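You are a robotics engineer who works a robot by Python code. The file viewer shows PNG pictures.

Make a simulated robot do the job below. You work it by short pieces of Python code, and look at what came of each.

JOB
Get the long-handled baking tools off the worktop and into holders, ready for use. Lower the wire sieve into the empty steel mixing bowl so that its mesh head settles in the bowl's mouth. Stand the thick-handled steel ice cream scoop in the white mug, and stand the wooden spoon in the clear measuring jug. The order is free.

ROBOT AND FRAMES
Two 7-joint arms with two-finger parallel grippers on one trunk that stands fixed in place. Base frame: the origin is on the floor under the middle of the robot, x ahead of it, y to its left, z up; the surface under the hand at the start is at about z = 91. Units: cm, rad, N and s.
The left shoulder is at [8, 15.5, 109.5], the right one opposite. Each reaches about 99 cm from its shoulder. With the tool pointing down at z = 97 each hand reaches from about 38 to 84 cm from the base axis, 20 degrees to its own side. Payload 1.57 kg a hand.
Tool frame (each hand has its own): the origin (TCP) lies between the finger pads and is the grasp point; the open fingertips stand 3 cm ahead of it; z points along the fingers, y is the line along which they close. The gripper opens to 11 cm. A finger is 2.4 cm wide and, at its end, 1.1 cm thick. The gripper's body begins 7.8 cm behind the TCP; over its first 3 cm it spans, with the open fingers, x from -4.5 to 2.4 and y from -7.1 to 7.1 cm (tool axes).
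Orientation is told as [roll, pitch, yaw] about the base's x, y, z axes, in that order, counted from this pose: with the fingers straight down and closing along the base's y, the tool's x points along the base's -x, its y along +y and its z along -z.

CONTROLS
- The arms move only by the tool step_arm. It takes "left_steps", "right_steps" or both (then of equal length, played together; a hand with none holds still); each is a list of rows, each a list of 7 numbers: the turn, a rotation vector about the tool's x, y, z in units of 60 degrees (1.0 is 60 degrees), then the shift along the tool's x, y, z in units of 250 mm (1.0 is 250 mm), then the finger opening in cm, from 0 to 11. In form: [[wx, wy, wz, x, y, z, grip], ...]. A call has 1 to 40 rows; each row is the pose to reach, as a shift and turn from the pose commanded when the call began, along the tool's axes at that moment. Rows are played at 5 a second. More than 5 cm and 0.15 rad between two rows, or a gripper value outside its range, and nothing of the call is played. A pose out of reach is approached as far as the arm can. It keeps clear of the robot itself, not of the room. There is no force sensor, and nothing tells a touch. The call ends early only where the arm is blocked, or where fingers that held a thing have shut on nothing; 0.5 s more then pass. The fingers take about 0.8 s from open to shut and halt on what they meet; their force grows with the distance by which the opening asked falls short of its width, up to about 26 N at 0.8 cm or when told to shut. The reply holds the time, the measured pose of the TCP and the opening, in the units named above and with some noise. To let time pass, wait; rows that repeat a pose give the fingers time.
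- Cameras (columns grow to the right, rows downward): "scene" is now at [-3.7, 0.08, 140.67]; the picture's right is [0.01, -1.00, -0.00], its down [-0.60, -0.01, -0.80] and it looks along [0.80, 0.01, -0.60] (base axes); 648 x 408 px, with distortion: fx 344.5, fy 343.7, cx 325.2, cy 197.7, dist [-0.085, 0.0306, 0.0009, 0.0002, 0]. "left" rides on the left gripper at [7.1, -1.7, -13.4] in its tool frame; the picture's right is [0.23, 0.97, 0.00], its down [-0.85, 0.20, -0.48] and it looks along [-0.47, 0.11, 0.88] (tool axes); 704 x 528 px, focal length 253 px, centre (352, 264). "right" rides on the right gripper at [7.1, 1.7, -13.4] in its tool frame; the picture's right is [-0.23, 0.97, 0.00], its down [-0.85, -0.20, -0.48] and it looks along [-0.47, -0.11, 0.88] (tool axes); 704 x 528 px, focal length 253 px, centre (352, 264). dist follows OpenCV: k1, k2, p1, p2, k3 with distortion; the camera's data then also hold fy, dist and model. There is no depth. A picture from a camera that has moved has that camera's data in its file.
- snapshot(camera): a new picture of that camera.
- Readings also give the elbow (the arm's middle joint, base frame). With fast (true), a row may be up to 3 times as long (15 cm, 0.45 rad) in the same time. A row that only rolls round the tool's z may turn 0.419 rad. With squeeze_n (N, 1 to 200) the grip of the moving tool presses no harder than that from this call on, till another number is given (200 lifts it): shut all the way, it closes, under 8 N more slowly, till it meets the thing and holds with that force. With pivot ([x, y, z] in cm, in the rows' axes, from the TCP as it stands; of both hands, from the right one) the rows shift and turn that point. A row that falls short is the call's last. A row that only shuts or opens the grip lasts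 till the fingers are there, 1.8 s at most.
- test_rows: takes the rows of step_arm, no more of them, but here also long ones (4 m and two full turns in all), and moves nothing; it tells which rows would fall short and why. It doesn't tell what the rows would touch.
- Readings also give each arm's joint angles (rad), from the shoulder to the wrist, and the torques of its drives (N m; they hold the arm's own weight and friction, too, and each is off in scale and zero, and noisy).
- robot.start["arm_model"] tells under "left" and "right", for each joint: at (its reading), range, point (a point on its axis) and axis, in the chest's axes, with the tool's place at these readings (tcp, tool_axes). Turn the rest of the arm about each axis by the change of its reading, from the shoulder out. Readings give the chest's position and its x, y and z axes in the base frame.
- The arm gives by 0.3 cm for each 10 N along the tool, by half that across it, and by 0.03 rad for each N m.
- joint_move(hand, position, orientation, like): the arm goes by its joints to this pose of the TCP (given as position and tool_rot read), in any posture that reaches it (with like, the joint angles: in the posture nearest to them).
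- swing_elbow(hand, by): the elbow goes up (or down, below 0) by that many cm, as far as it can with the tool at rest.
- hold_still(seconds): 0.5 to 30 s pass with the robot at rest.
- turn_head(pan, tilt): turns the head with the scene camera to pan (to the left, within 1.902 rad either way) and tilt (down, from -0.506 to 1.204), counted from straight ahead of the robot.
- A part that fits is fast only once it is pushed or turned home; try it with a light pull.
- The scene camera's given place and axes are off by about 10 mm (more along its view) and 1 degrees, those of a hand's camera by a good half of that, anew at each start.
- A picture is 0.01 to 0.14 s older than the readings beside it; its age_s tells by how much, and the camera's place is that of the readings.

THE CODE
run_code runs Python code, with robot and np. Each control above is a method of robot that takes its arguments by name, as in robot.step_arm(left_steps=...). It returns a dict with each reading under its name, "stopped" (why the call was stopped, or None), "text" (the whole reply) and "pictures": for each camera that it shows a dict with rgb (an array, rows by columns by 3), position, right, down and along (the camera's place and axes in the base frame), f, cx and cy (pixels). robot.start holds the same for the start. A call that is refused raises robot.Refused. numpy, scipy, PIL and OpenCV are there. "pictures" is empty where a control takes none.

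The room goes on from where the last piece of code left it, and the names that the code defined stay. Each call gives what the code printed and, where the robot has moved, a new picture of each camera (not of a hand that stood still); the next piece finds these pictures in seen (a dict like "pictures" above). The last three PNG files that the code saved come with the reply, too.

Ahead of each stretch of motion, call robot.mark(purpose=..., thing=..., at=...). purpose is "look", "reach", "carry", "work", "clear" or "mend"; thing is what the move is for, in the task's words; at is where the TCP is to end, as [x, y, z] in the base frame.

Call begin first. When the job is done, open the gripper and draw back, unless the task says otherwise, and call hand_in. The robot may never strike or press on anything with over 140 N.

Request:
begin()

```text
The code runs in /workdir/runs/start0.
time_s: 0.0
left_position: [50.06, 11.08, 127.66]
left_tool_rot: [0.0, 0.002, 0.0]
left_gripper_width: 11.02
left_joint angles: [-0.265, 0.113, -0.003, 1.485, -0.155, 1.583, 0.262]
left_joint torques: [0.01, -12.09, 0.53, -6.95, -0.27, -0.11, -0.06]
left_elbow: [15.99, 19.44, 147.74]
right_position: [55.65, -32.21, 124.86]
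right_tool_rot: [0.0, 0.002, 0.001]
right_gripper_width: 10.99
right_joint angles: [0.19, 0.257, -0.024, 1.281, -0.15, 1.567, -0.218]
right_joint torques: [-2.15, -14.79, 2.15, -8.06, -0.12, 0.18, -0.05]
right_elbow: [21.32, -24.17, 145.56]
chest position: [8.37, 0.02, 109.5]
chest axes: [[1.0, 0.0, -0.0028], [0.0, 1.0, 0.0004], [0.0028, -0.0004, 1.0]]
head pan, tilt: [0.014, 0.646]
at 0 s; pictures: scene, right, left
```

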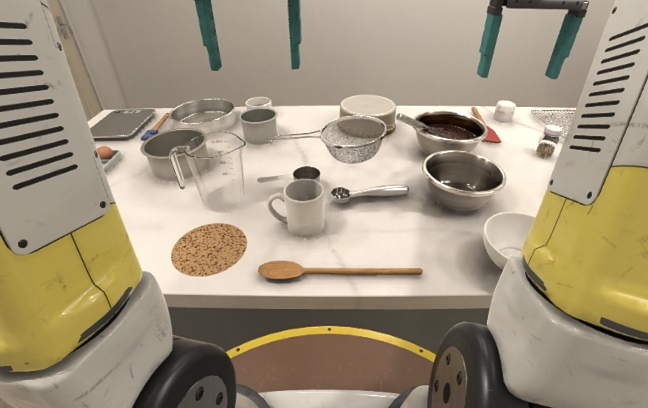

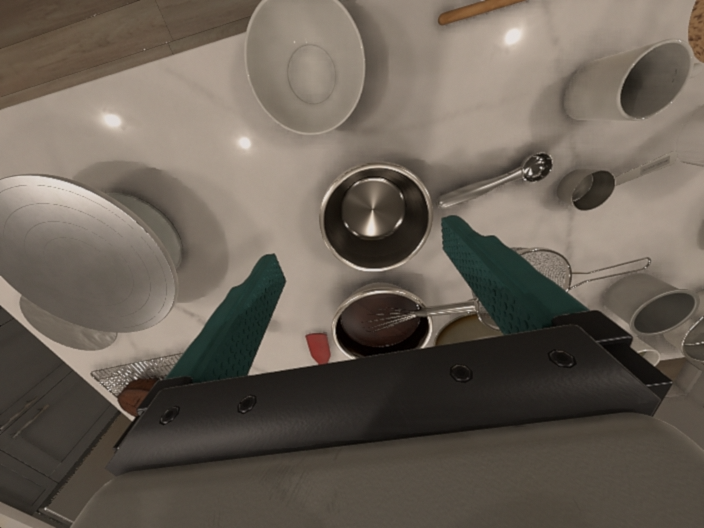

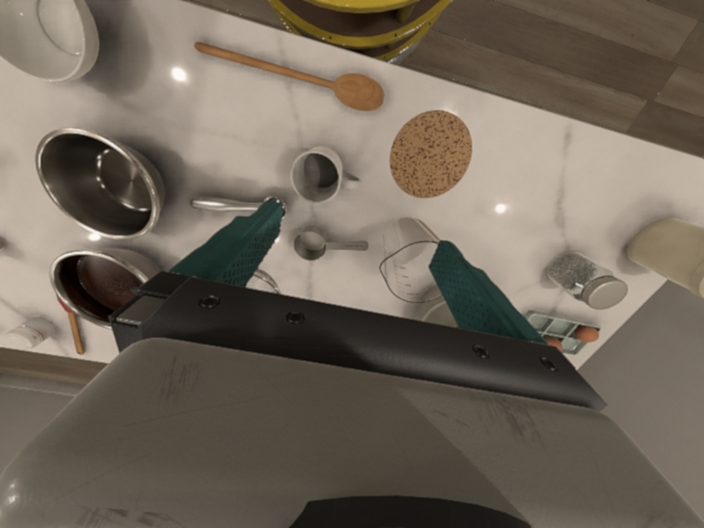

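```python
import cv2, json
from PIL import Image
S=robot.start
print(S.keys())
for k,v in S['pictures'].items():
    print(k,{a:(b if a!='rgb' else b.shape) for a,b in v.items()})
print(json.dumps(S['arm_model'],default=lambda o:np.array(o).tolist()))
def crop(p,box,sc,name):
    im=Image.fromarray(np.array(p['rgb']).astype(np.uint8)).crop(box)
    im=im.resize((int(im.width*sc),int(im.height*sc)),Image.BICUBIC); im.save(name)
P0=S['pictures']
crop(P0['scene'],(240,80,520,240),5,'a.png')
crop(P0['scene'],(150,100,450,300),5,'b.png')
crop(P0['right'],(400,100,704,360),4,'c.png')
```

```text
dict_keys(['stopped', 'text', 'time_s', 'left_position', 'left_tool_rot', 'left_gripper_width', 'left_joint angles', 'left_joint torques', 'left_elbow', 'right_position', 'right_tool_rot', 'right_gripper_width', 'right_joint angles', 'right_joint torques', 'right_elbow', 'chest position', 'chest axes', 'head pan, tilt', 'pictures', 'arm_model'])
scene {'position': array([-3.7000e+00,  8.0000e-02,  1.4067e+02]), 'right': array([ 1.370e-02, -9.999e-01, -4.000e-04]), 'down': array([-0.6043, -0.008 , -0.7967]), 'along': array([ 0.7966,  0.0112, -0.6044]), 'f': 344.5, 'cx': 325.2, 'cy': 197.7, 'fy': 343.7, 'dist': array([-0.085 ,  0.0306,  0.0009,  0.0002,  0.    ]), 'model': 'radial', 'age_s': 0.127, 'rgb': (408, 648, 3)}
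right {'position': array([ 48.53, -30.52, 138.2 ]), 'right': array([ 2.266e-01,  9.740e-01, -6.000e-04]), 'down': array([ 0.8558, -0.1988,  0.4776]), 'along': array([ 0.465 , -0.1087, -0.8786]), 'f': 253.4, 'cx': 352.0, 'cy': 264.0, 'age_s': 0.128, 'rgb': (528, 704, 3)}
left {'position': array([ 42.75,   9.41, 141.16]), 'right': array([-2.261e-01,  9.741e-01, -5.000e-04]), 'down': array([0.8561, 0.199 , 0.4769]), 'along': array([ 0.4647,  0.1074, -0.8789]), 'f': 253.4, 'cx': 352.0, 'cy': 264.0, 'age_s': 0.102, 'rgb': (528, 704, 3)}
{"left": {"at": [-0.26442, 0.11362, -0.00367, 1.4851, -0.15464, 1.58266, 0.26197], "range": [[-2.25147, 2.25147], [-1.46608, 2.05949], [-2.56563, 2.56563], [0.03491, 2.56563], [-2.86234, 2.86234], [-2.00713, 2.00713], [-3.00197, 3.00197]], "point": [[-0.27, 13.15, -14.78], [-0.31, 15.54, 0.03], [0.95, 17.07, 11.63], [7.57, 19.58, 38.43], [18.41, 17.28, 42.42], [41.25, 11.15, 42.81], [41.29, 11.15, 35.81]], "axis": [[-0.0028, 0.1597, 0.9872], [0.2618, 0.9528, -0.1534], [-0.1066, -0.1294, -0.9858], [0.2584, 0.9538, -0.1532], [-0.9657, 0.259, -0.0164], [0.259, 0.9659, 0.0009], [-0.0046, 0.0003, 1.0]], "slides": [false, false, false, false, false, false, false], "tcp": [41.37, 11.15, 18.51], "tool_axes": [[-1.0, 0.0, -0.0046], [0.0, 1.0, -0.0003], [0.0046, -0.0003, -1.0]]}, "right": {"at": [0.19094, 0.25674, -0.02531, 1.28142, -0.1494, 1.56731, -0.21747], "range": [[-2.25147, 2.25147], [-1.46608, 2.05949], [-2.56563, 2.56563], [0.03491, 2.56563], [-2.86234, 2.86234], [-2.00713, 2.00713], [-3.00197, 3.00197]], "point": [[-0.27, -13.07, -14.77], [-0.31, -15.46, 0.04], [2.59, -17.82, 11.19], [13.01, -23.99, 36.14], [23.75, -26.95, 39.96], [46.84, -32.06, 39.98], [46.87, -32.06, 32.98]], "axis": [[0.0028, 0.1589, -0.9873], [0.1893, 0.9694, 0.1566], [0.2467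, -0.2013, 0.948], [0.2133, 0.9655, 0.1495], [0.9764, -0.2159, 0.0011], [0.2159, 0.9764, 0.0006], [0.0046, -0.0004, -1.0]], "slides": [false, false, false, false, false, false, false], "tcp": [46.95, -32.07, 15.68], "tool_axes": [[-1.0, 0.0001, -0.0046], [0.0001, 1.0, -0.0004], [0.0046, -0.0004, -1.0]]}}
at 0 s; pictures: a.png, b.png, c.png
```

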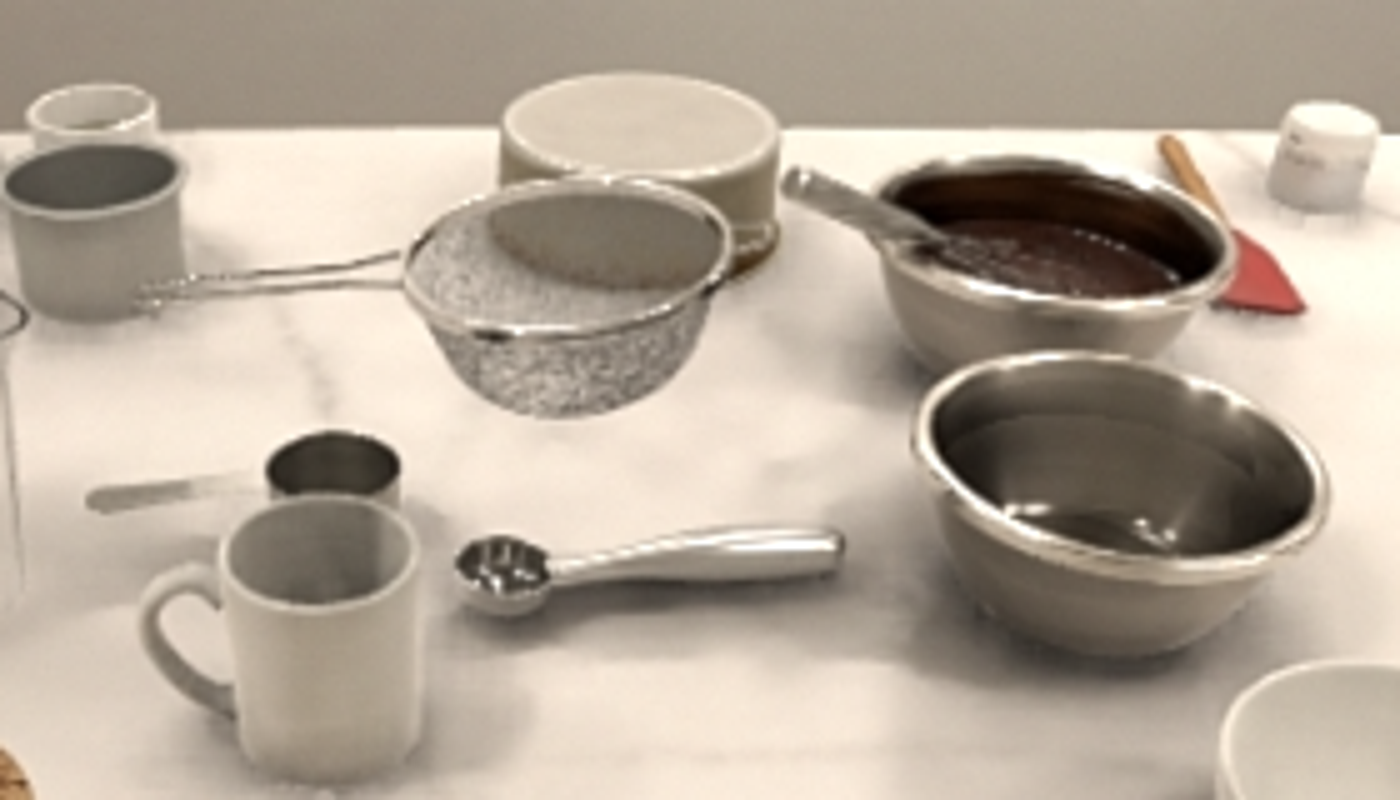

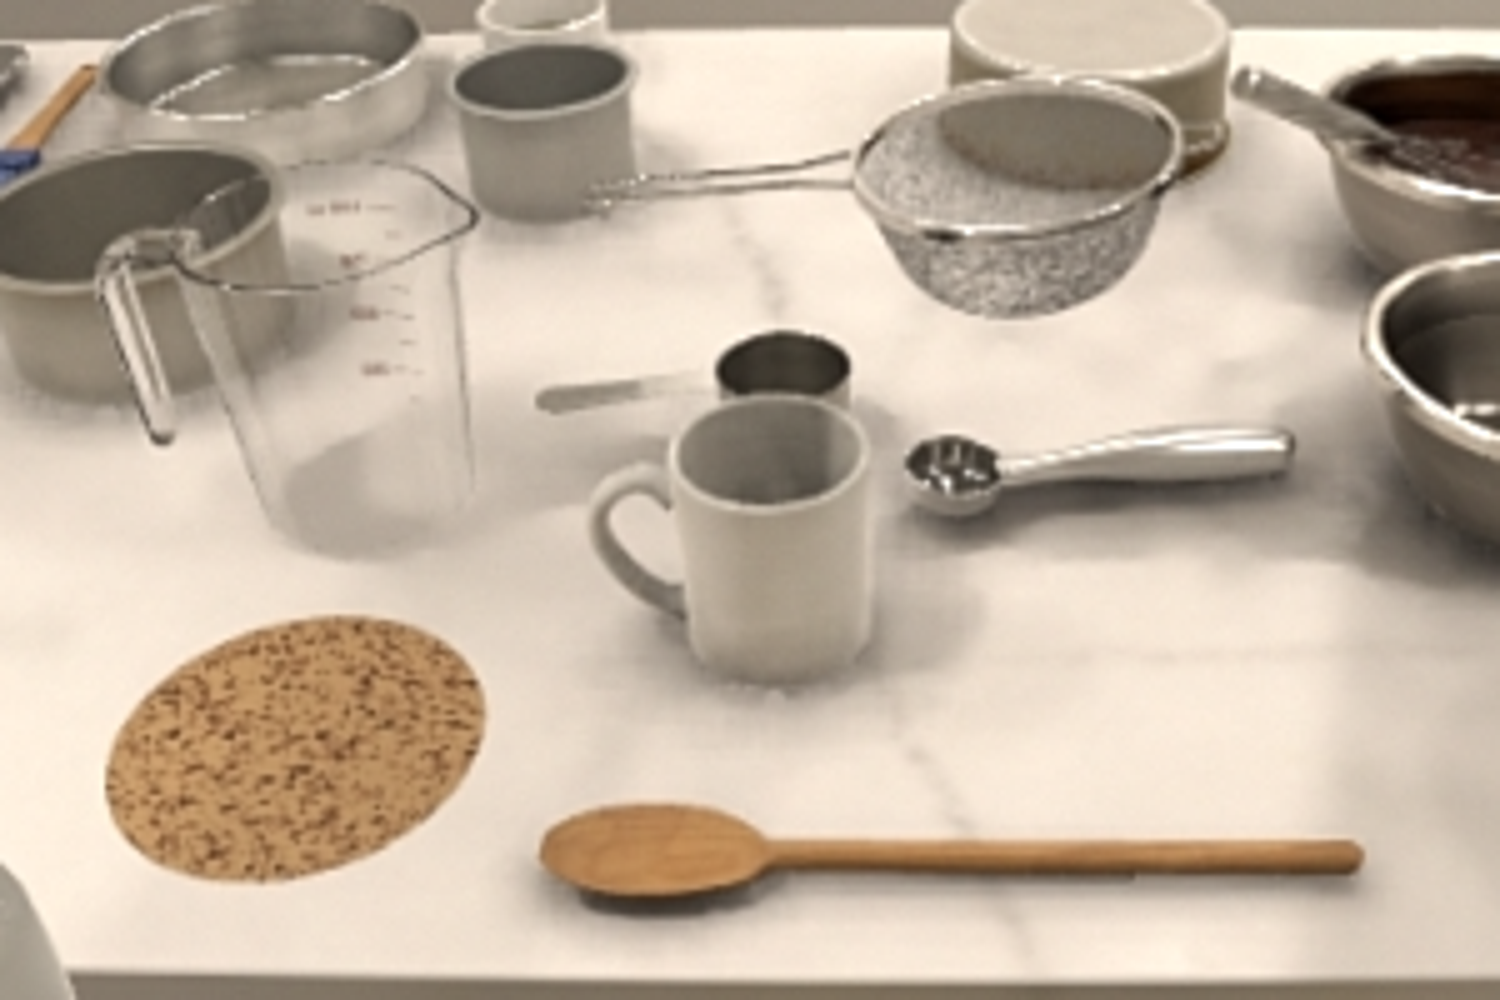

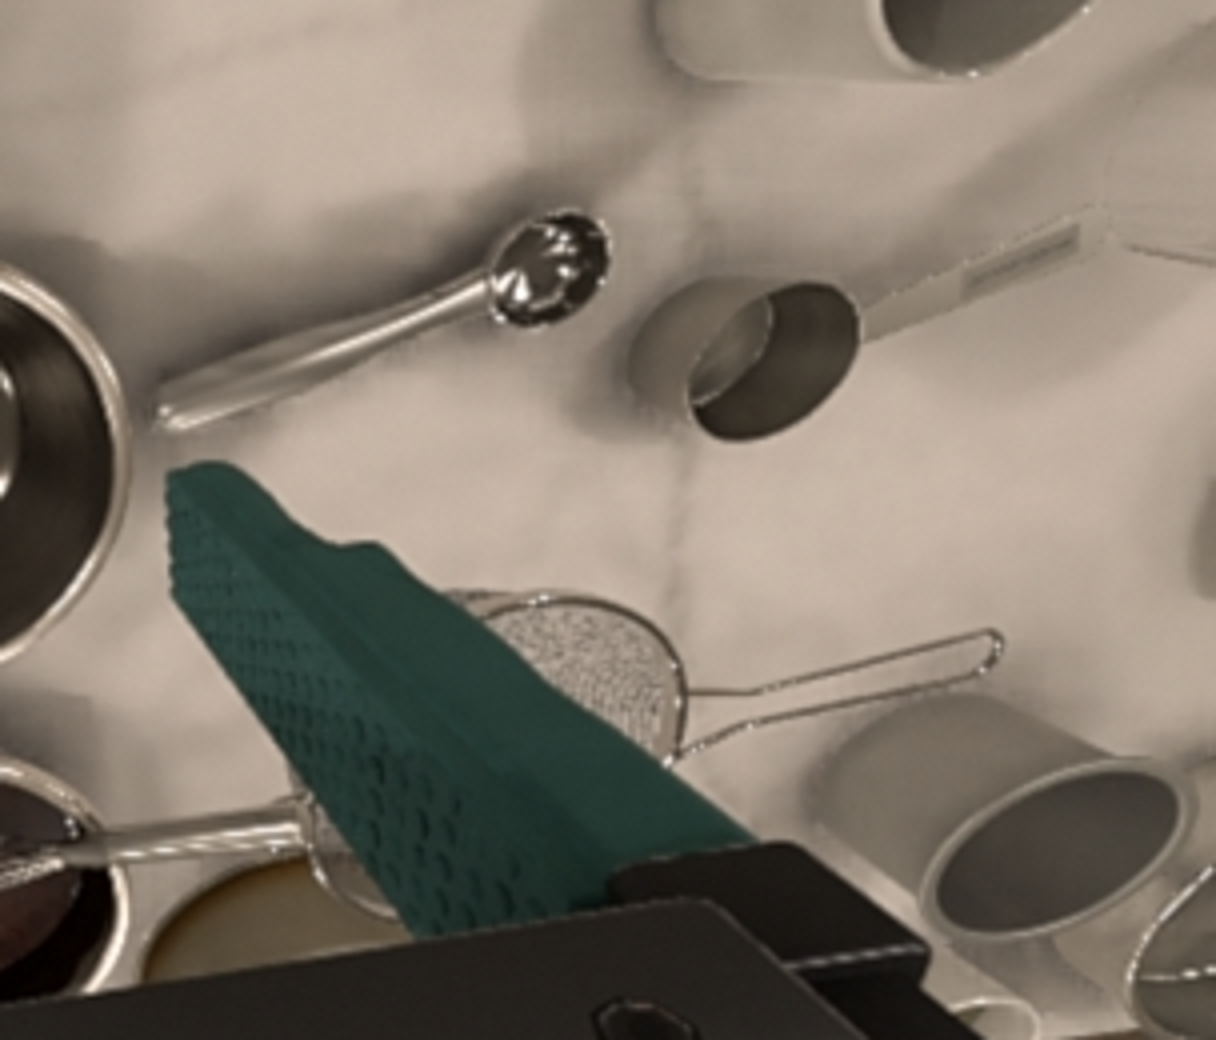

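```python
def snap(cam,n=6):
    ims=[]
    for i in range(n):
        r=robot.snapshot(camera=cam); p=dict(r['pictures'][cam]); ims.append(np.array(p['rgb']).astype(float))
    p['rgb']=np.clip(np.mean(ims,0),0,255)
    return p
P={c:snap(c) for c in ['scene','left','right']}
for c in P: print(c,P[c]['position'],P[c]['along'])
crop(P['left'],(170,20,470,320),4,'a.png')
crop(P['left'],(20,100,320,350),4,'b.png')
crop(P['right'],(300,0,704,300),4,'c.png')
```

```text
scene [-3.7000e+00  8.0000e-02  1.4067e+02] [ 0.7966  0.0112 -0.6044]
left [ 42.75   9.41 141.16] [ 0.4647  0.1074 -0.8789]
right [ 48.53 -30.52 138.2 ] [ 0.465  -0.1087 -0.8786]
at 0 s; pictures: a.png, b.png, c.png
```

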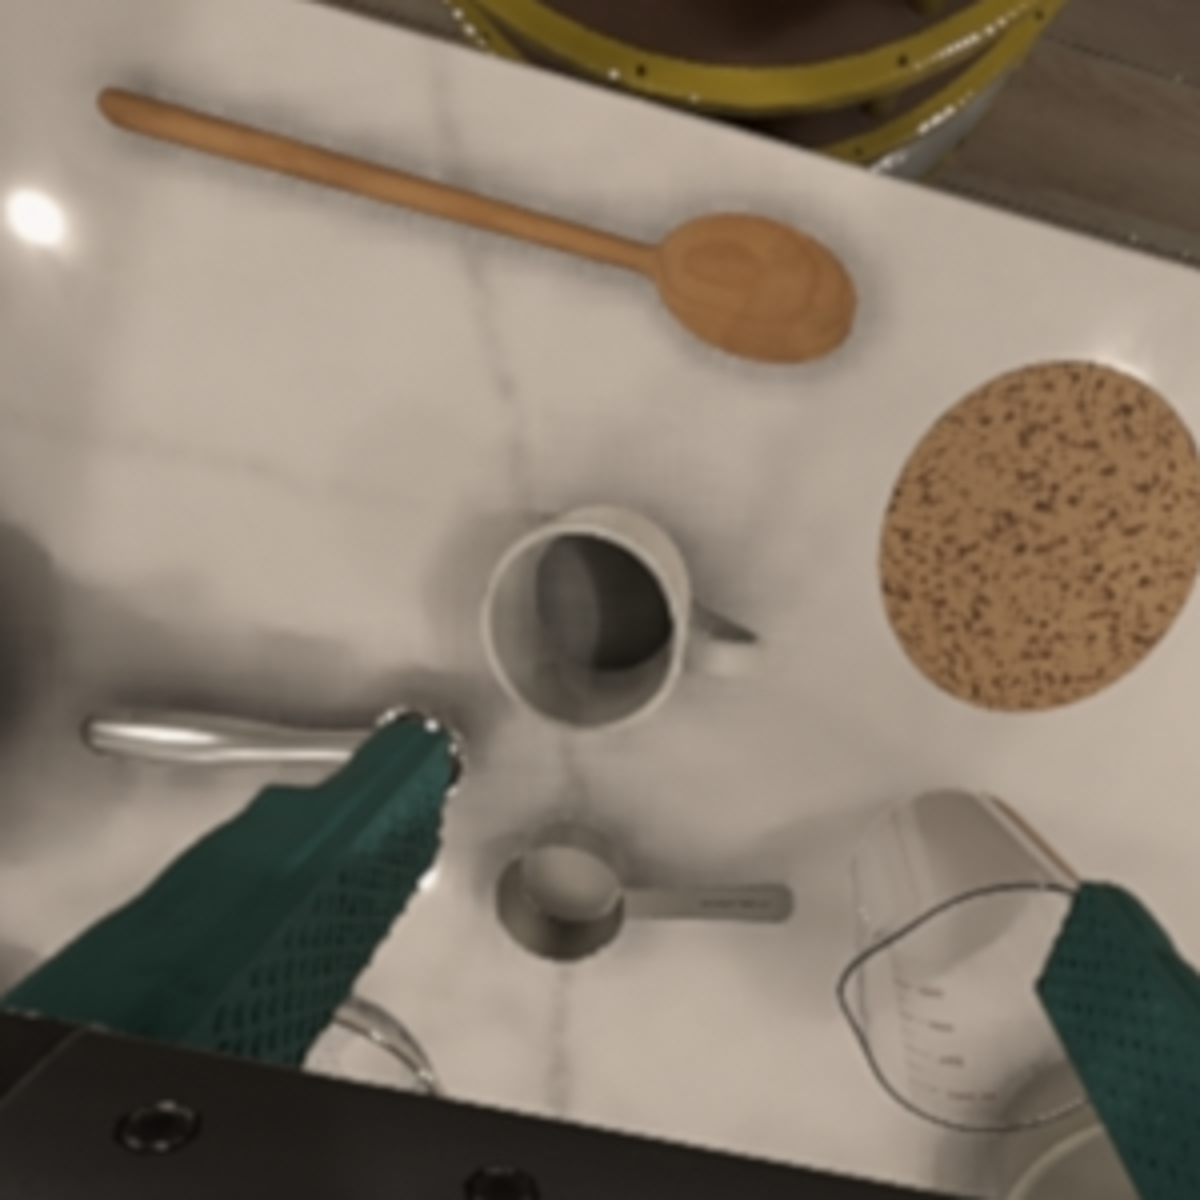

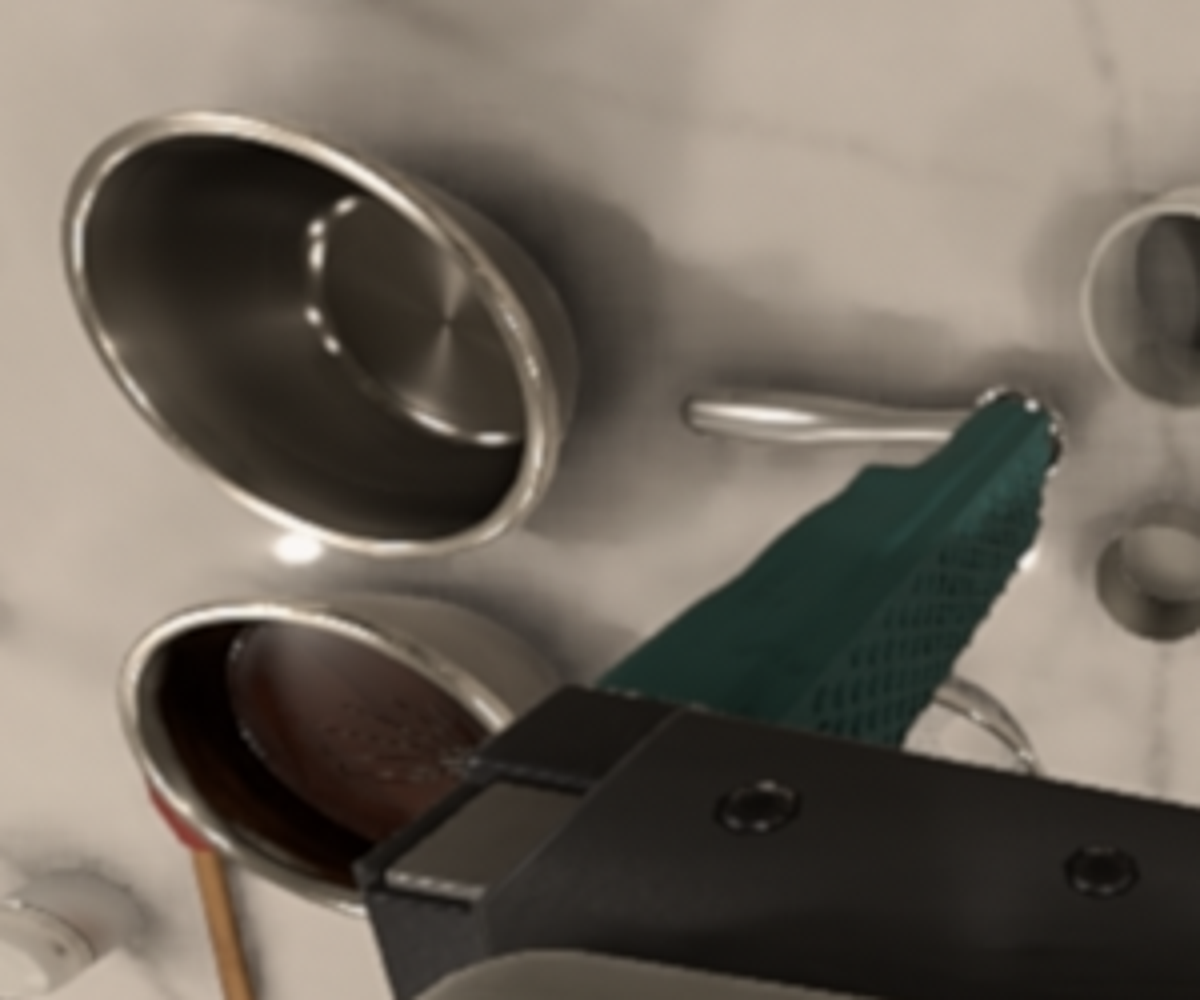

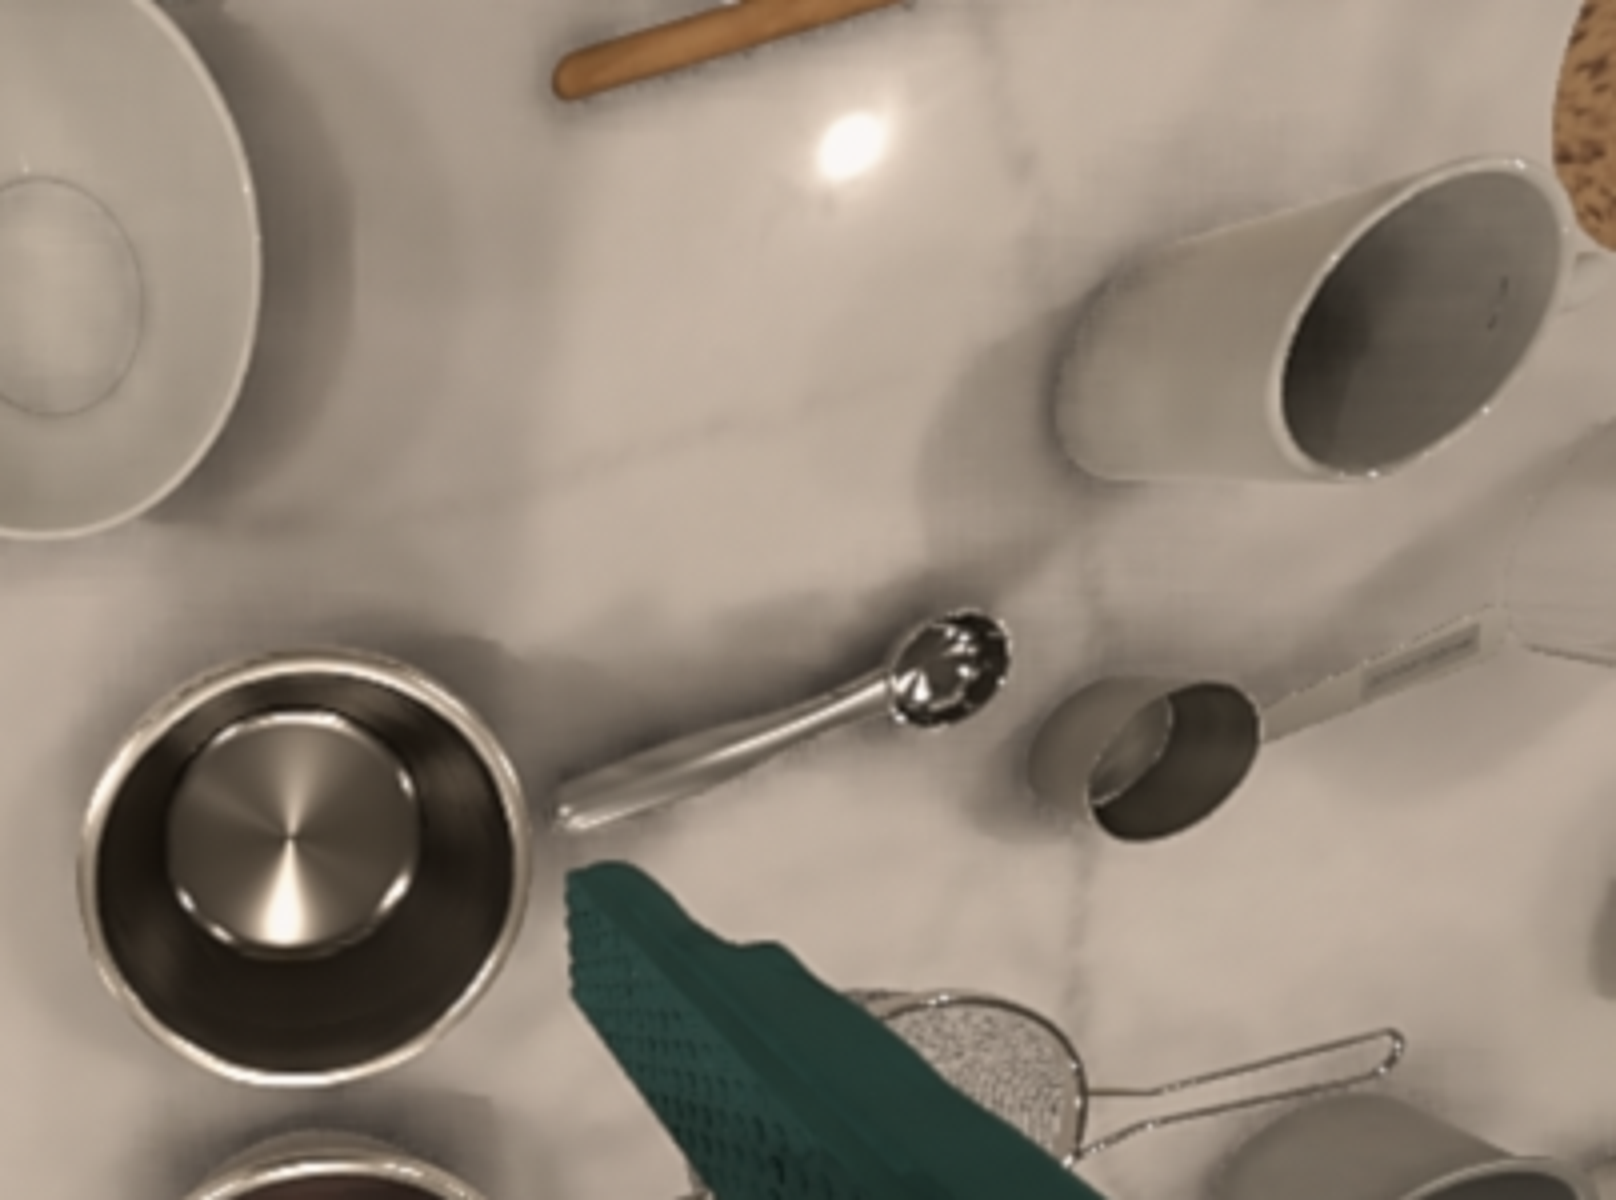

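```python
from scipy.spatial.transform import Rotation as Rot, Slerp
from scipy.optimize import least_squares
np.set_printoptions(precision=3,suppress=True,linewidth=160)
COR={'scene':np.zeros(6),'left':np.zeros(6),'right':np.zeros(6)}
for c in P: P[c]['cam']=c
def campose(p,cor=None):
    cor=COR if cor is None else cor
    d=cor[p['cam']]
    R=np.array([p['right'],p['down'],p['along']]).T
    U,_,V=np.linalg.svd(R); R=U@V
    return np.array(p['position'])+R@d[:3], R@Rot.from_rotvec(d[3:]).as_matrix()
def proj(p,X,cor=None):
    o,R=campose(p,cor); q=(np.atleast_2d(X)-o)@R
    x=q[:,0]/q[:,2]; y=q[:,1]/q[:,2]
    if 'dist' in p:
        k1,k2,p1,p2,k3=p['dist']; r2=x*x+y*y; f=1+k1*r2+k2*r2*r2+k3*r2**3
        x,y=x*f+2*p1*x*y+p2*(r2+2*x*x), y*f+p1*(r2+2*y*y)+2*p2*x*y
    return np.c_[p['f']*x+p['cx'],p.get('fy',p['f'])*y+p['cy']]
def ray(p,uv,cor=None):
    o,R=campose(p,cor)
    K=np.array([[p['f'],0,p['cx']],[0,p.get('fy',p['f']),p['cy']],[0,0,1]])
    q=cv2.undistortPoints(np.array([[uv]],float),K,np.array(p.get('dist',np.zeros(5)),float))[0,0]
    d=R@np.r_[q,1]; return o,d/np.linalg.norm(d)
def onz(p,uv,z):
    o,d=ray(p,uv); return o+d*(z-o[2])/d[2]
def tri(obs):
    A=np.zeros((3,3));b=np.zeros(3)
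    for p,uv in obs:
        o,d=ray(p,uv); M=np.eye(3)-np.outer(d,d); A+=M; b+=M@o
    X=np.linalg.solve(A,b)
    return X,[np.round(proj(p,X)[0]-uv,1) for p,uv in obs]
sa=lambda u,v:(P['scene'],np.array([240+u/5,80+v/5]))
sb=lambda u,v:(P['scene'],np.array([150+u/5,100+v/5]))
la=lambda u,v:(P['left'],np.array([170+u/4,20+v/4]))
lb=lambda u,v:(P['left'],np.array([20+u/4,100+v/4]))
rc=lambda u,v:(P['right'],np.array([300+u/4,v/4]))
PT={'spoon_end':[sb(1363,857),la(98,103),rc(553,82)],
'spoon_tip':[sb(540,853),la(855,315)],
'spoon_neck':[sb(770,853),la(657,260)],
'scoop_end':[sa(847,546),la(83,733),rc(555,813)],
'scoop_head':[sa(503,565),rc(950,668)],
'scoop_neck':[sa(552,570),rc(888,688)],
'bowl_bot':[lb(448,322),rc(291,838)],
'sieve_end':[sa(138,302),rc(1402,1048)],
'sieve_w1':[sa(402,284),rc(1088,1092)],
'sieve_w2':[sa(402,255),rc(1070,1160)],
'cup_end':[sa(86,502),la(795,903),rc(1505,625)]}
for k,o in PT.items(): print(k,*tri(o))
crop(P['scene'],(180,0,330,90),8,'a.png')
crop(P['scene'],(460,0,610,90),8,'b.png')
crop(P['scene'],(255,100,405,175),10,'c.png')
```

```text
spoon_end [ 38.226 -16.52   91.981] [array([-3.7,  0.2]), array([-2.5,  3.5]), array([-2.5, -5.3])]
spoon_tip [37.8   13.222 92.308] [array([-1.6,  0.1]), array([-1.8, -0.1])]
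spoon_neck [37.836  4.932 92.371] [array([-2.3,  0.4]), array([-2.6, -0.2])]
scoop_end [ 63.171 -18.463  92.712] [array([-2.8, -0.1]), array([-2.6,  3.1]), array([-2.7, -3.9])]
scoop_head [61.054 -2.281 93.373] [array([-1.4, -1.4]), array([-2.9, -1. ])]
scoop_neck [61.376 -4.533 92.928] [array([-1.6, -1.6]), array([-3.2, -1.2])]
bowl_bot [ 62.139 -29.918  90.663] [array([0.1, 4.6]), array([-1.2, -4.5])]
sieve_end [82.126 17.688 96.332] [array([-1.4, -2.5]), array([-5.2, -2.4])]
sieve_w1 [80.199  2.801 98.168] [array([-1. , -1.5]), array([-2.9, -1.6])]
sieve_w2 [84.245  2.889 97.893] [array([-0.9, -1.4]), array([-2.6, -1.5])]
cup_end [63.113 17.308 95.201] [array([-1.1, -0.8]), array([-1.2,  3.7]), array([-2.9, -5.3])]
at 0 s; pictures: a.png, b.png, c.png
```

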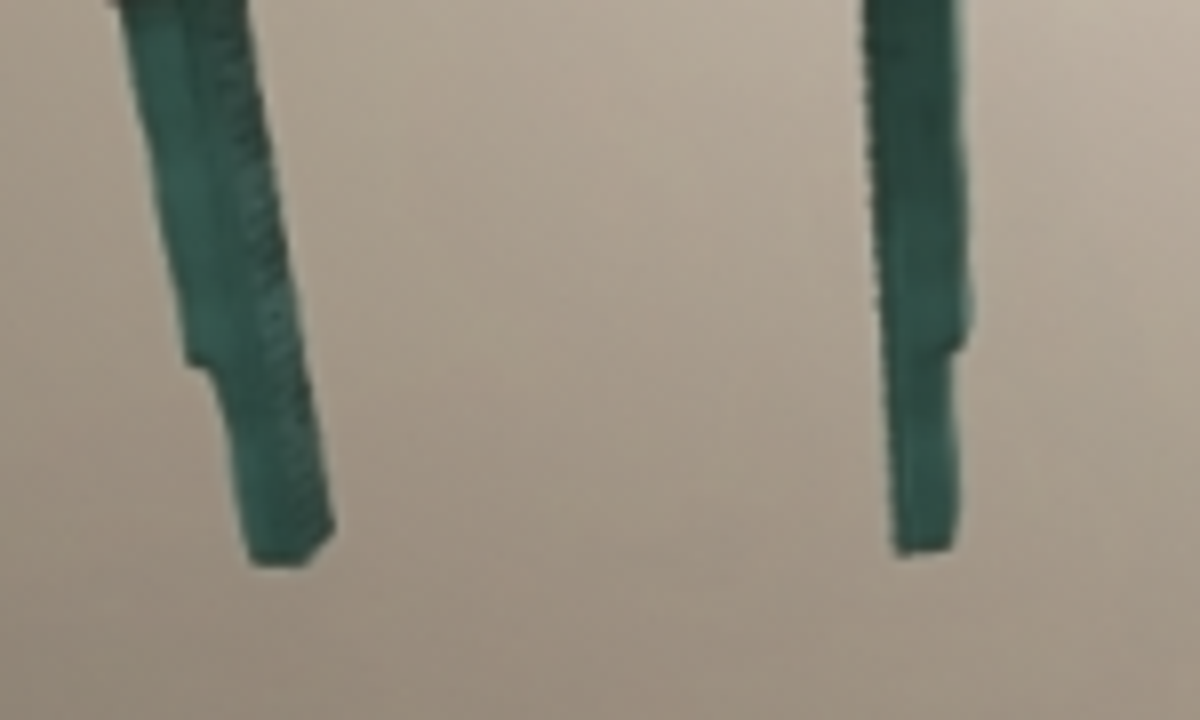

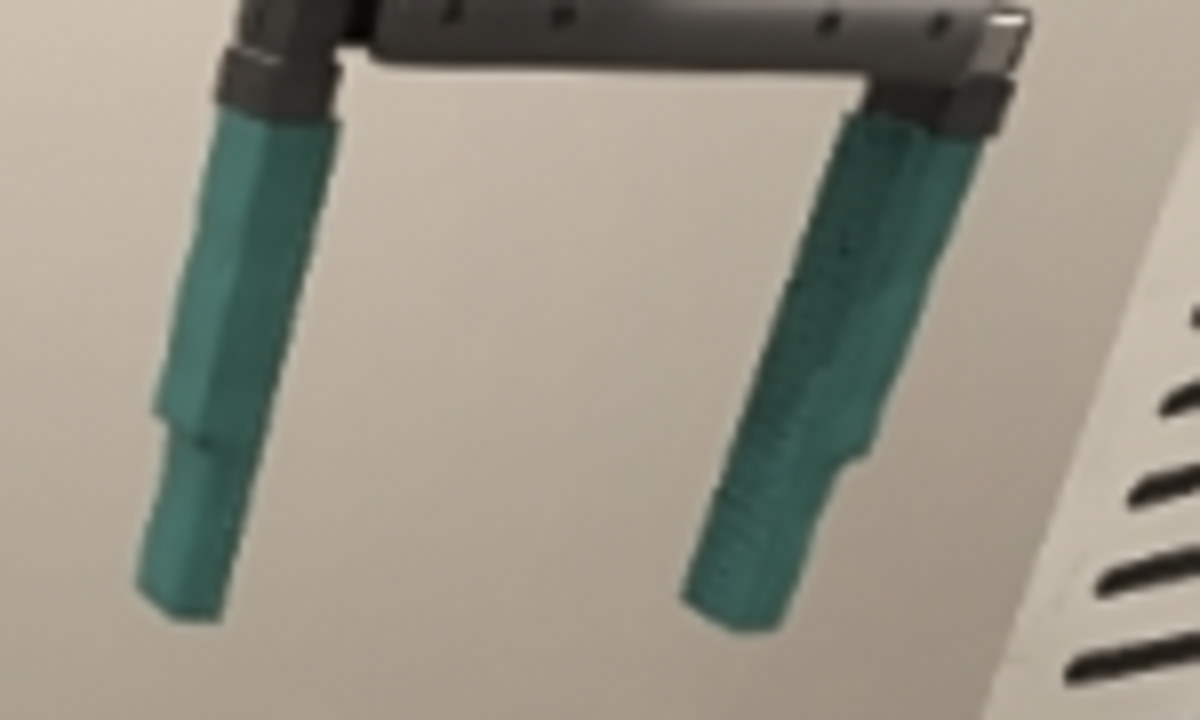

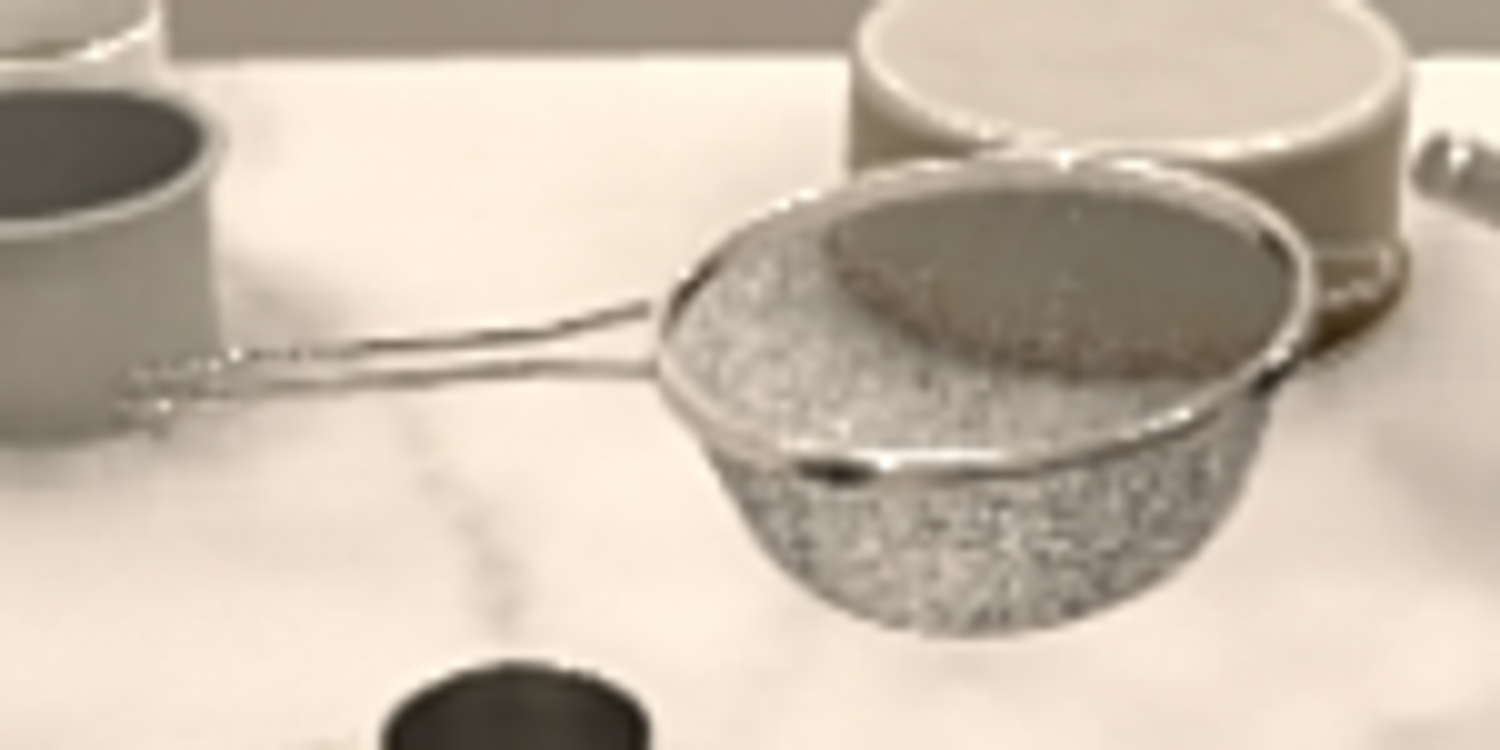

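```python
R0=np.diag([-1.,1,-1])
def toolR(rpy): return Rot.from_euler('xyz',rpy).as_matrix()@R0
def rpy_of(R): return Rot.from_matrix(R@R0.T).as_euler('xyz')
TL=(np.array(S['left_position']),toolR(S['left_tool_rot'])); TR=(np.array(S['right_position']),toolR(S['right_tool_rot']))
s1=lambda u,v:(P['scene'],np.array([180+u/8,v/8])); s2=lambda u,v:(P['scene'],np.array([460+u/8,v/8]))
sc=lambda u,v:(P['scene'],np.array([255+u/10,100+v/10]))
FT=[(TL,1,5.5,s1(305,568)),(TL,-1,5.5,s1(336,532)),(TL,1,-5.5,s1(896,556)),
(TR,1,5.5,s2(220,623)),(TR,1,-5.5,s2(735,633)),(TR,-1,-5.5,s2(681,600)),
(TL,1,5.5,la(1082,883)),(TL,-1,5.5,la(1038,988)),(TR,1,5.5,rc(567,873)),(TR,-1,5.5,rc(572,992))]
CI={'bowl':[sa(912,440),sa(950,374),sa(1080,350),sa(1250,398),sa(1332,495),sa(1270,566),sa(1160,586),sa(1000,543),
 lb(62,230),lb(200,110),lb(400,180),lb(560,410),lb(400,558),lb(180,465),rc(78,870),rc(305,648),rc(530,860),rc(305,1088),rc(143,712),rc(463,1028)],
'mug':[sa(217,555),sa(320,494),sa(421,552),sa(320,616),la(481,620),la(585,523),la(690,625),la(585,729),rc(1268,400),rc(1500,156),rc(1572,235),rc(1350,479),rc(1335,250),rc(1490,412)],
'jug':[sb(180,262),sb(230,287),sb(300,289),sb(370,276),sb(230,190),sb(300,167),sb(350,161),la(1040,885),la(980,892),la(1000,1129),la(1080,1108),la(930,1113),la(890,1075)]}
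keys=list(PT); ck=list(CI)
def unpack(x):
    cor={c:x[6*i:6*i+6] for i,c in enumerate(['scene','left','right'])}
    hw=x[18]; X={k:x[19+3*i:22+3*i] for i,k in enumerate(keys)}; n=19+3*len(keys)
    C={k:x[n+4*i:n+4*i+4] for i,k in enumerate(ck)}
    return cor,hw,X,C
def circres(p,uv,c,cor,nrm=np.array([0,0,1.])):
    o,d=ray(p,uv,cor); q=o+d*((c[:3]-o)@nrm)/(d@nrm); v=q-c[:3]; r=np.linalg.norm(v); v=v/r
    q2=c[:3]+v*c[3]; t=np.cross(nrm,v)
    a=proj(p,[q2,q2+0.01*t],cor); tt=a[1]-a[0]; tt/=np.linalg.norm(tt); e=a[0]-uv
    return e[0]*tt[1]-e[1]*tt[0]
def res(x):
    cor,hw,X,C=unpack(x); r=[]
    for c,s in (('scene',1),('left',.55),('right',.55)):
        r+=list(cor[c][:3]/(np.array([.6,.6,1.0])*s))+list(cor[c][3:]/(0.012*s))
    r.append((hw-1.1)/.2)
    for k in keys:
        for p,uv in PT[k]: r+=list((proj(p,X[k],cor)[0]-uv)/.7)
    for T,sx,y,(p,uv) in FT: r+=list((proj(p,T[0]+T[1]@[sx*hw,y,3],cor)[0]-uv)/(.8 if p['cam']=='scene' else 1.5))
    for k in ck:
        for p,uv in CI[k]: r.append(circres(p,uv,C[k],cor)/.6)
    return np.array(r)
x0=np.r_[np.zeros(18),1.1,np.concatenate([tri(PT[k])[0] for k in keys]),62,-30,99,9, 49,5,101,4, 58,24,105,6]
sol=least_squares(res,x0,loss='soft_l1'); cor,hw,X,C=unpack(sol.x)
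print(sol.cost,cor,hw); 
for k in X: print(k,X[k])
print(C); print(np.round(res(sol.x),1))
COR=cor
for uv in [(170,294.3),(300,294.8),(450,295.3)]: print(onz(P['scene'],uv,91))
for u,v in [(320,0),(700,115),(1200,268)]: print(onz(*la(u,v),91))
for uv in [(0,108),(245,33)]: print(onz(P['right'],uv,91))
```

```text
32.78811035997616 {'scene': array([ 0.519, -0.169,  0.915, -0.004, -0.007,  0.006]), 'left': array([-0.647,  0.549,  0.303, -0.   , -0.002, -0.005]), 'right': array([-0.509, -0.377,  0.621,  0.004, -0.003, -0.006])} 1.0776744131885012
spoon_end [ 38.527 -17.044  91.641]
spoon_tip [38.48  12.904 91.763]
spoon_neck [38.542  4.576 91.806]
scoop_end [ 63.443 -18.829  92.225]
scoop_head [60.762 -2.613 92.804]
scoop_neck [61.105 -4.823 92.366]
bowl_bot [ 62.308 -30.511  90.692]
sieve_end [81.625 17.287 95.97 ]
sieve_w1 [79.906  2.56  97.434]
sieve_w2 [83.964  2.665 97.114]
cup_end [63.316 16.9   94.633]
{'bowl': array([ 62.544, -30.421,  97.839,   9.374]), 'mug': array([ 51.684,   5.021, 100.293,   3.948]), 'jug': array([ 61.539,  25.047, 105.266,   5.769])}
[ 0.9 -0.3  0.9 -0.4 -0.6  0.5 -2.   1.7  0.6 -0.  -0.2 -0.8 -1.5 -1.1  1.1  0.7 -0.5 -1.  -0.1 -0.1  0.2 -0.2 -0.6  0.4  0.6  0.4 -0.   0.4  0.  -0.3  0.1
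 -0.3 -0.  -0.8 -0.6  0.1 -1.  -0.4  0.4  0.5  0.6  0.4  0.3  0.1  0.1  0.   0.  -0.1  0.5 -0.1 -0.5 -0.6 -2.2 -0.4 -0.4 -0.  -0.  -0.  -0.   0.   0.1  0.
  0.   0.7  0.2  0.3  0.2  0.1 -0.   0.9 -0.   0.7  0.3 -0.8  0.3  0.7 -0.4 -0.7 -0.3 -0.2 -0.2  0.3  0.   0.1 -0.1 -0.5 -0.1 -0.   0.1 -0.8  0.5  1.5  1.1
 -0.9 -1.1  2.   2.1  0.6 -0.4  0.6  2.1 -3.2  1.3 -1.1 -1.2 -3.4 -0.7  1.5  1.   0.4  0.5  0.6  0.7  1.2 -0.5  1.  -1.9  0.1  0.2 -0.8 -0.5 -1.   1.  -0.4
 -0.4 -0.4  0.5 -0.9 -0.4  0.1  0.   0.5  0.5  0.8  0.1 -0.9]
[33.399 27.903 91.   ]
[33.797  4.969 91.   ]
[ 33.726 -20.977  91.   ]
[33.548 -9.172 91.   ]
[33.565  5.244 91.   ]
[33.642 26.137 91.   ]
[ 33.305 -84.774  91.   ]
[ 33.6   -43.299  91.   ]
at 0 s; pictures: none, as the robot has not moved
```

```python
SV=[sc(662,340),sc(700,255),sc(800,195),sc(930,167),sc(1065,158),sc(1200,185),sc(1290,240),sc(1310,295),sc(1270,370),sc(1183,418),sc(1040,458),sc(885,462),sc(760,442),sc(690,395),
rc(885,1020),rc(940,998),rc(1000,1002),rc(1055,1035),rc(1082,1095),rc(1070,1160),
(P['right'],np.array([400+305/4,100+810/4])),(P['right'],np.array([400+322/4,100+880/4])),(P['right'],np.array([400+385/4,100+914/4]))]
def rs(x):
    n=np.array([x[4],x[5],1]); n/=np.linalg.norm(n)
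    return [circres(p,uv,x[:4],COR,n) for p,uv in SV]
s=least_squares(rs,[82,-5,98,7.5,0,0]); print(s.x,np.round(s.fun,1)); SVc=s.x
def circ(c,r,n=(0,0,1),N=80):
    n=np.array(n,float); n/=np.linalg.norm(n); a=np.cross(n,[0.1,1,0]); a/=np.linalg.norm(a); b=np.cross(n,a); t=np.linspace(0,2*np.pi,N)
    return np.array(c)+r*(np.outer(np.cos(t),a)+np.outer(np.sin(t),b))
def over(p,curves,box,sc_,name,gain=1):
    im=Image.fromarray(np.clip(np.array(p['rgb'])*gain,0,255).astype(np.uint8)).crop(box)
    im=np.array(im.resize((int(im.width*sc_),int(im.height*sc_)),Image.BICUBIC))
    for c in curves:
        uv=(proj(p,c)-np.array(box[:2]))*sc_
        if len(uv)==1: cv2.drawMarker(im,tuple(int(a) for a in uv[0]),(255,0,0),cv2.MARKER_CROSS,14,1)
        else: cv2.polylines(im,[uv.astype(np.int32)],False,(0,80,255),1)
    Image.fromarray(im).save(name)
n=np.array([SVc[4],SVc[5],1]); n/=np.linalg.norm(n)
cs=[circ(SVc[:3]-n*7.0*np.sin(a),(SVc[3]-.2)*np.cos(a),n) for a in np.linspace(0,1.4,6)]
cs+=[circ(C[k][:3],C[k][3]) for k in C]+[circ([*C['jug'][:2],90.8],4.9),circ([*C['mug'][:2],90.8],3.8)]+[[X[k]] for k in X]
over(P['scene'],cs,(150,80,520,300),4,'a.png')
over(P['right'],cs,(300,0,704,380),3,'b.png')
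over(P['left'],cs,(270,100,520,340),4,'c.png')
print('whisk end',tri([sa(786,180),(P['right'],np.array([400+305/4,100+815/4]))]))
print('tin',tri([sa(95,181),(P['right'],np.array([400+1058/4,100+850/4]))]))
print('meas cup',tri([sa(333,467),la(560,903),rc(1175,760)]))
```

```text
[81.904 -6.292 98.404  8.816 -0.008  0.1  ] [-0.3  0.3  0.6  0.1  0.4  0.  -0.2 -0.3  0.  -0.2  0.  -0.1  0.5 -0.1 -1.4  0.9  0.6 -0.2 -0.1 -0.2  0.3  0.7 -0.9]
whisk end (array([ 77.48 , -16.978, 104.324]), [array([0.6, 0.8]), array([1.5, 0.9])])
tin (array([93.073, 21.376, 97.727]), [array([-0.2, -0.3]), array([-0.7, -0.4])])
meas cup (array([65.926,  5.433, 94.881]), [array([0.4, 0.1]), array([0.3, 0.1]), array([ 0.3, -0. ])])
at 0 s; pictures: a.png, b.png, c.png
```

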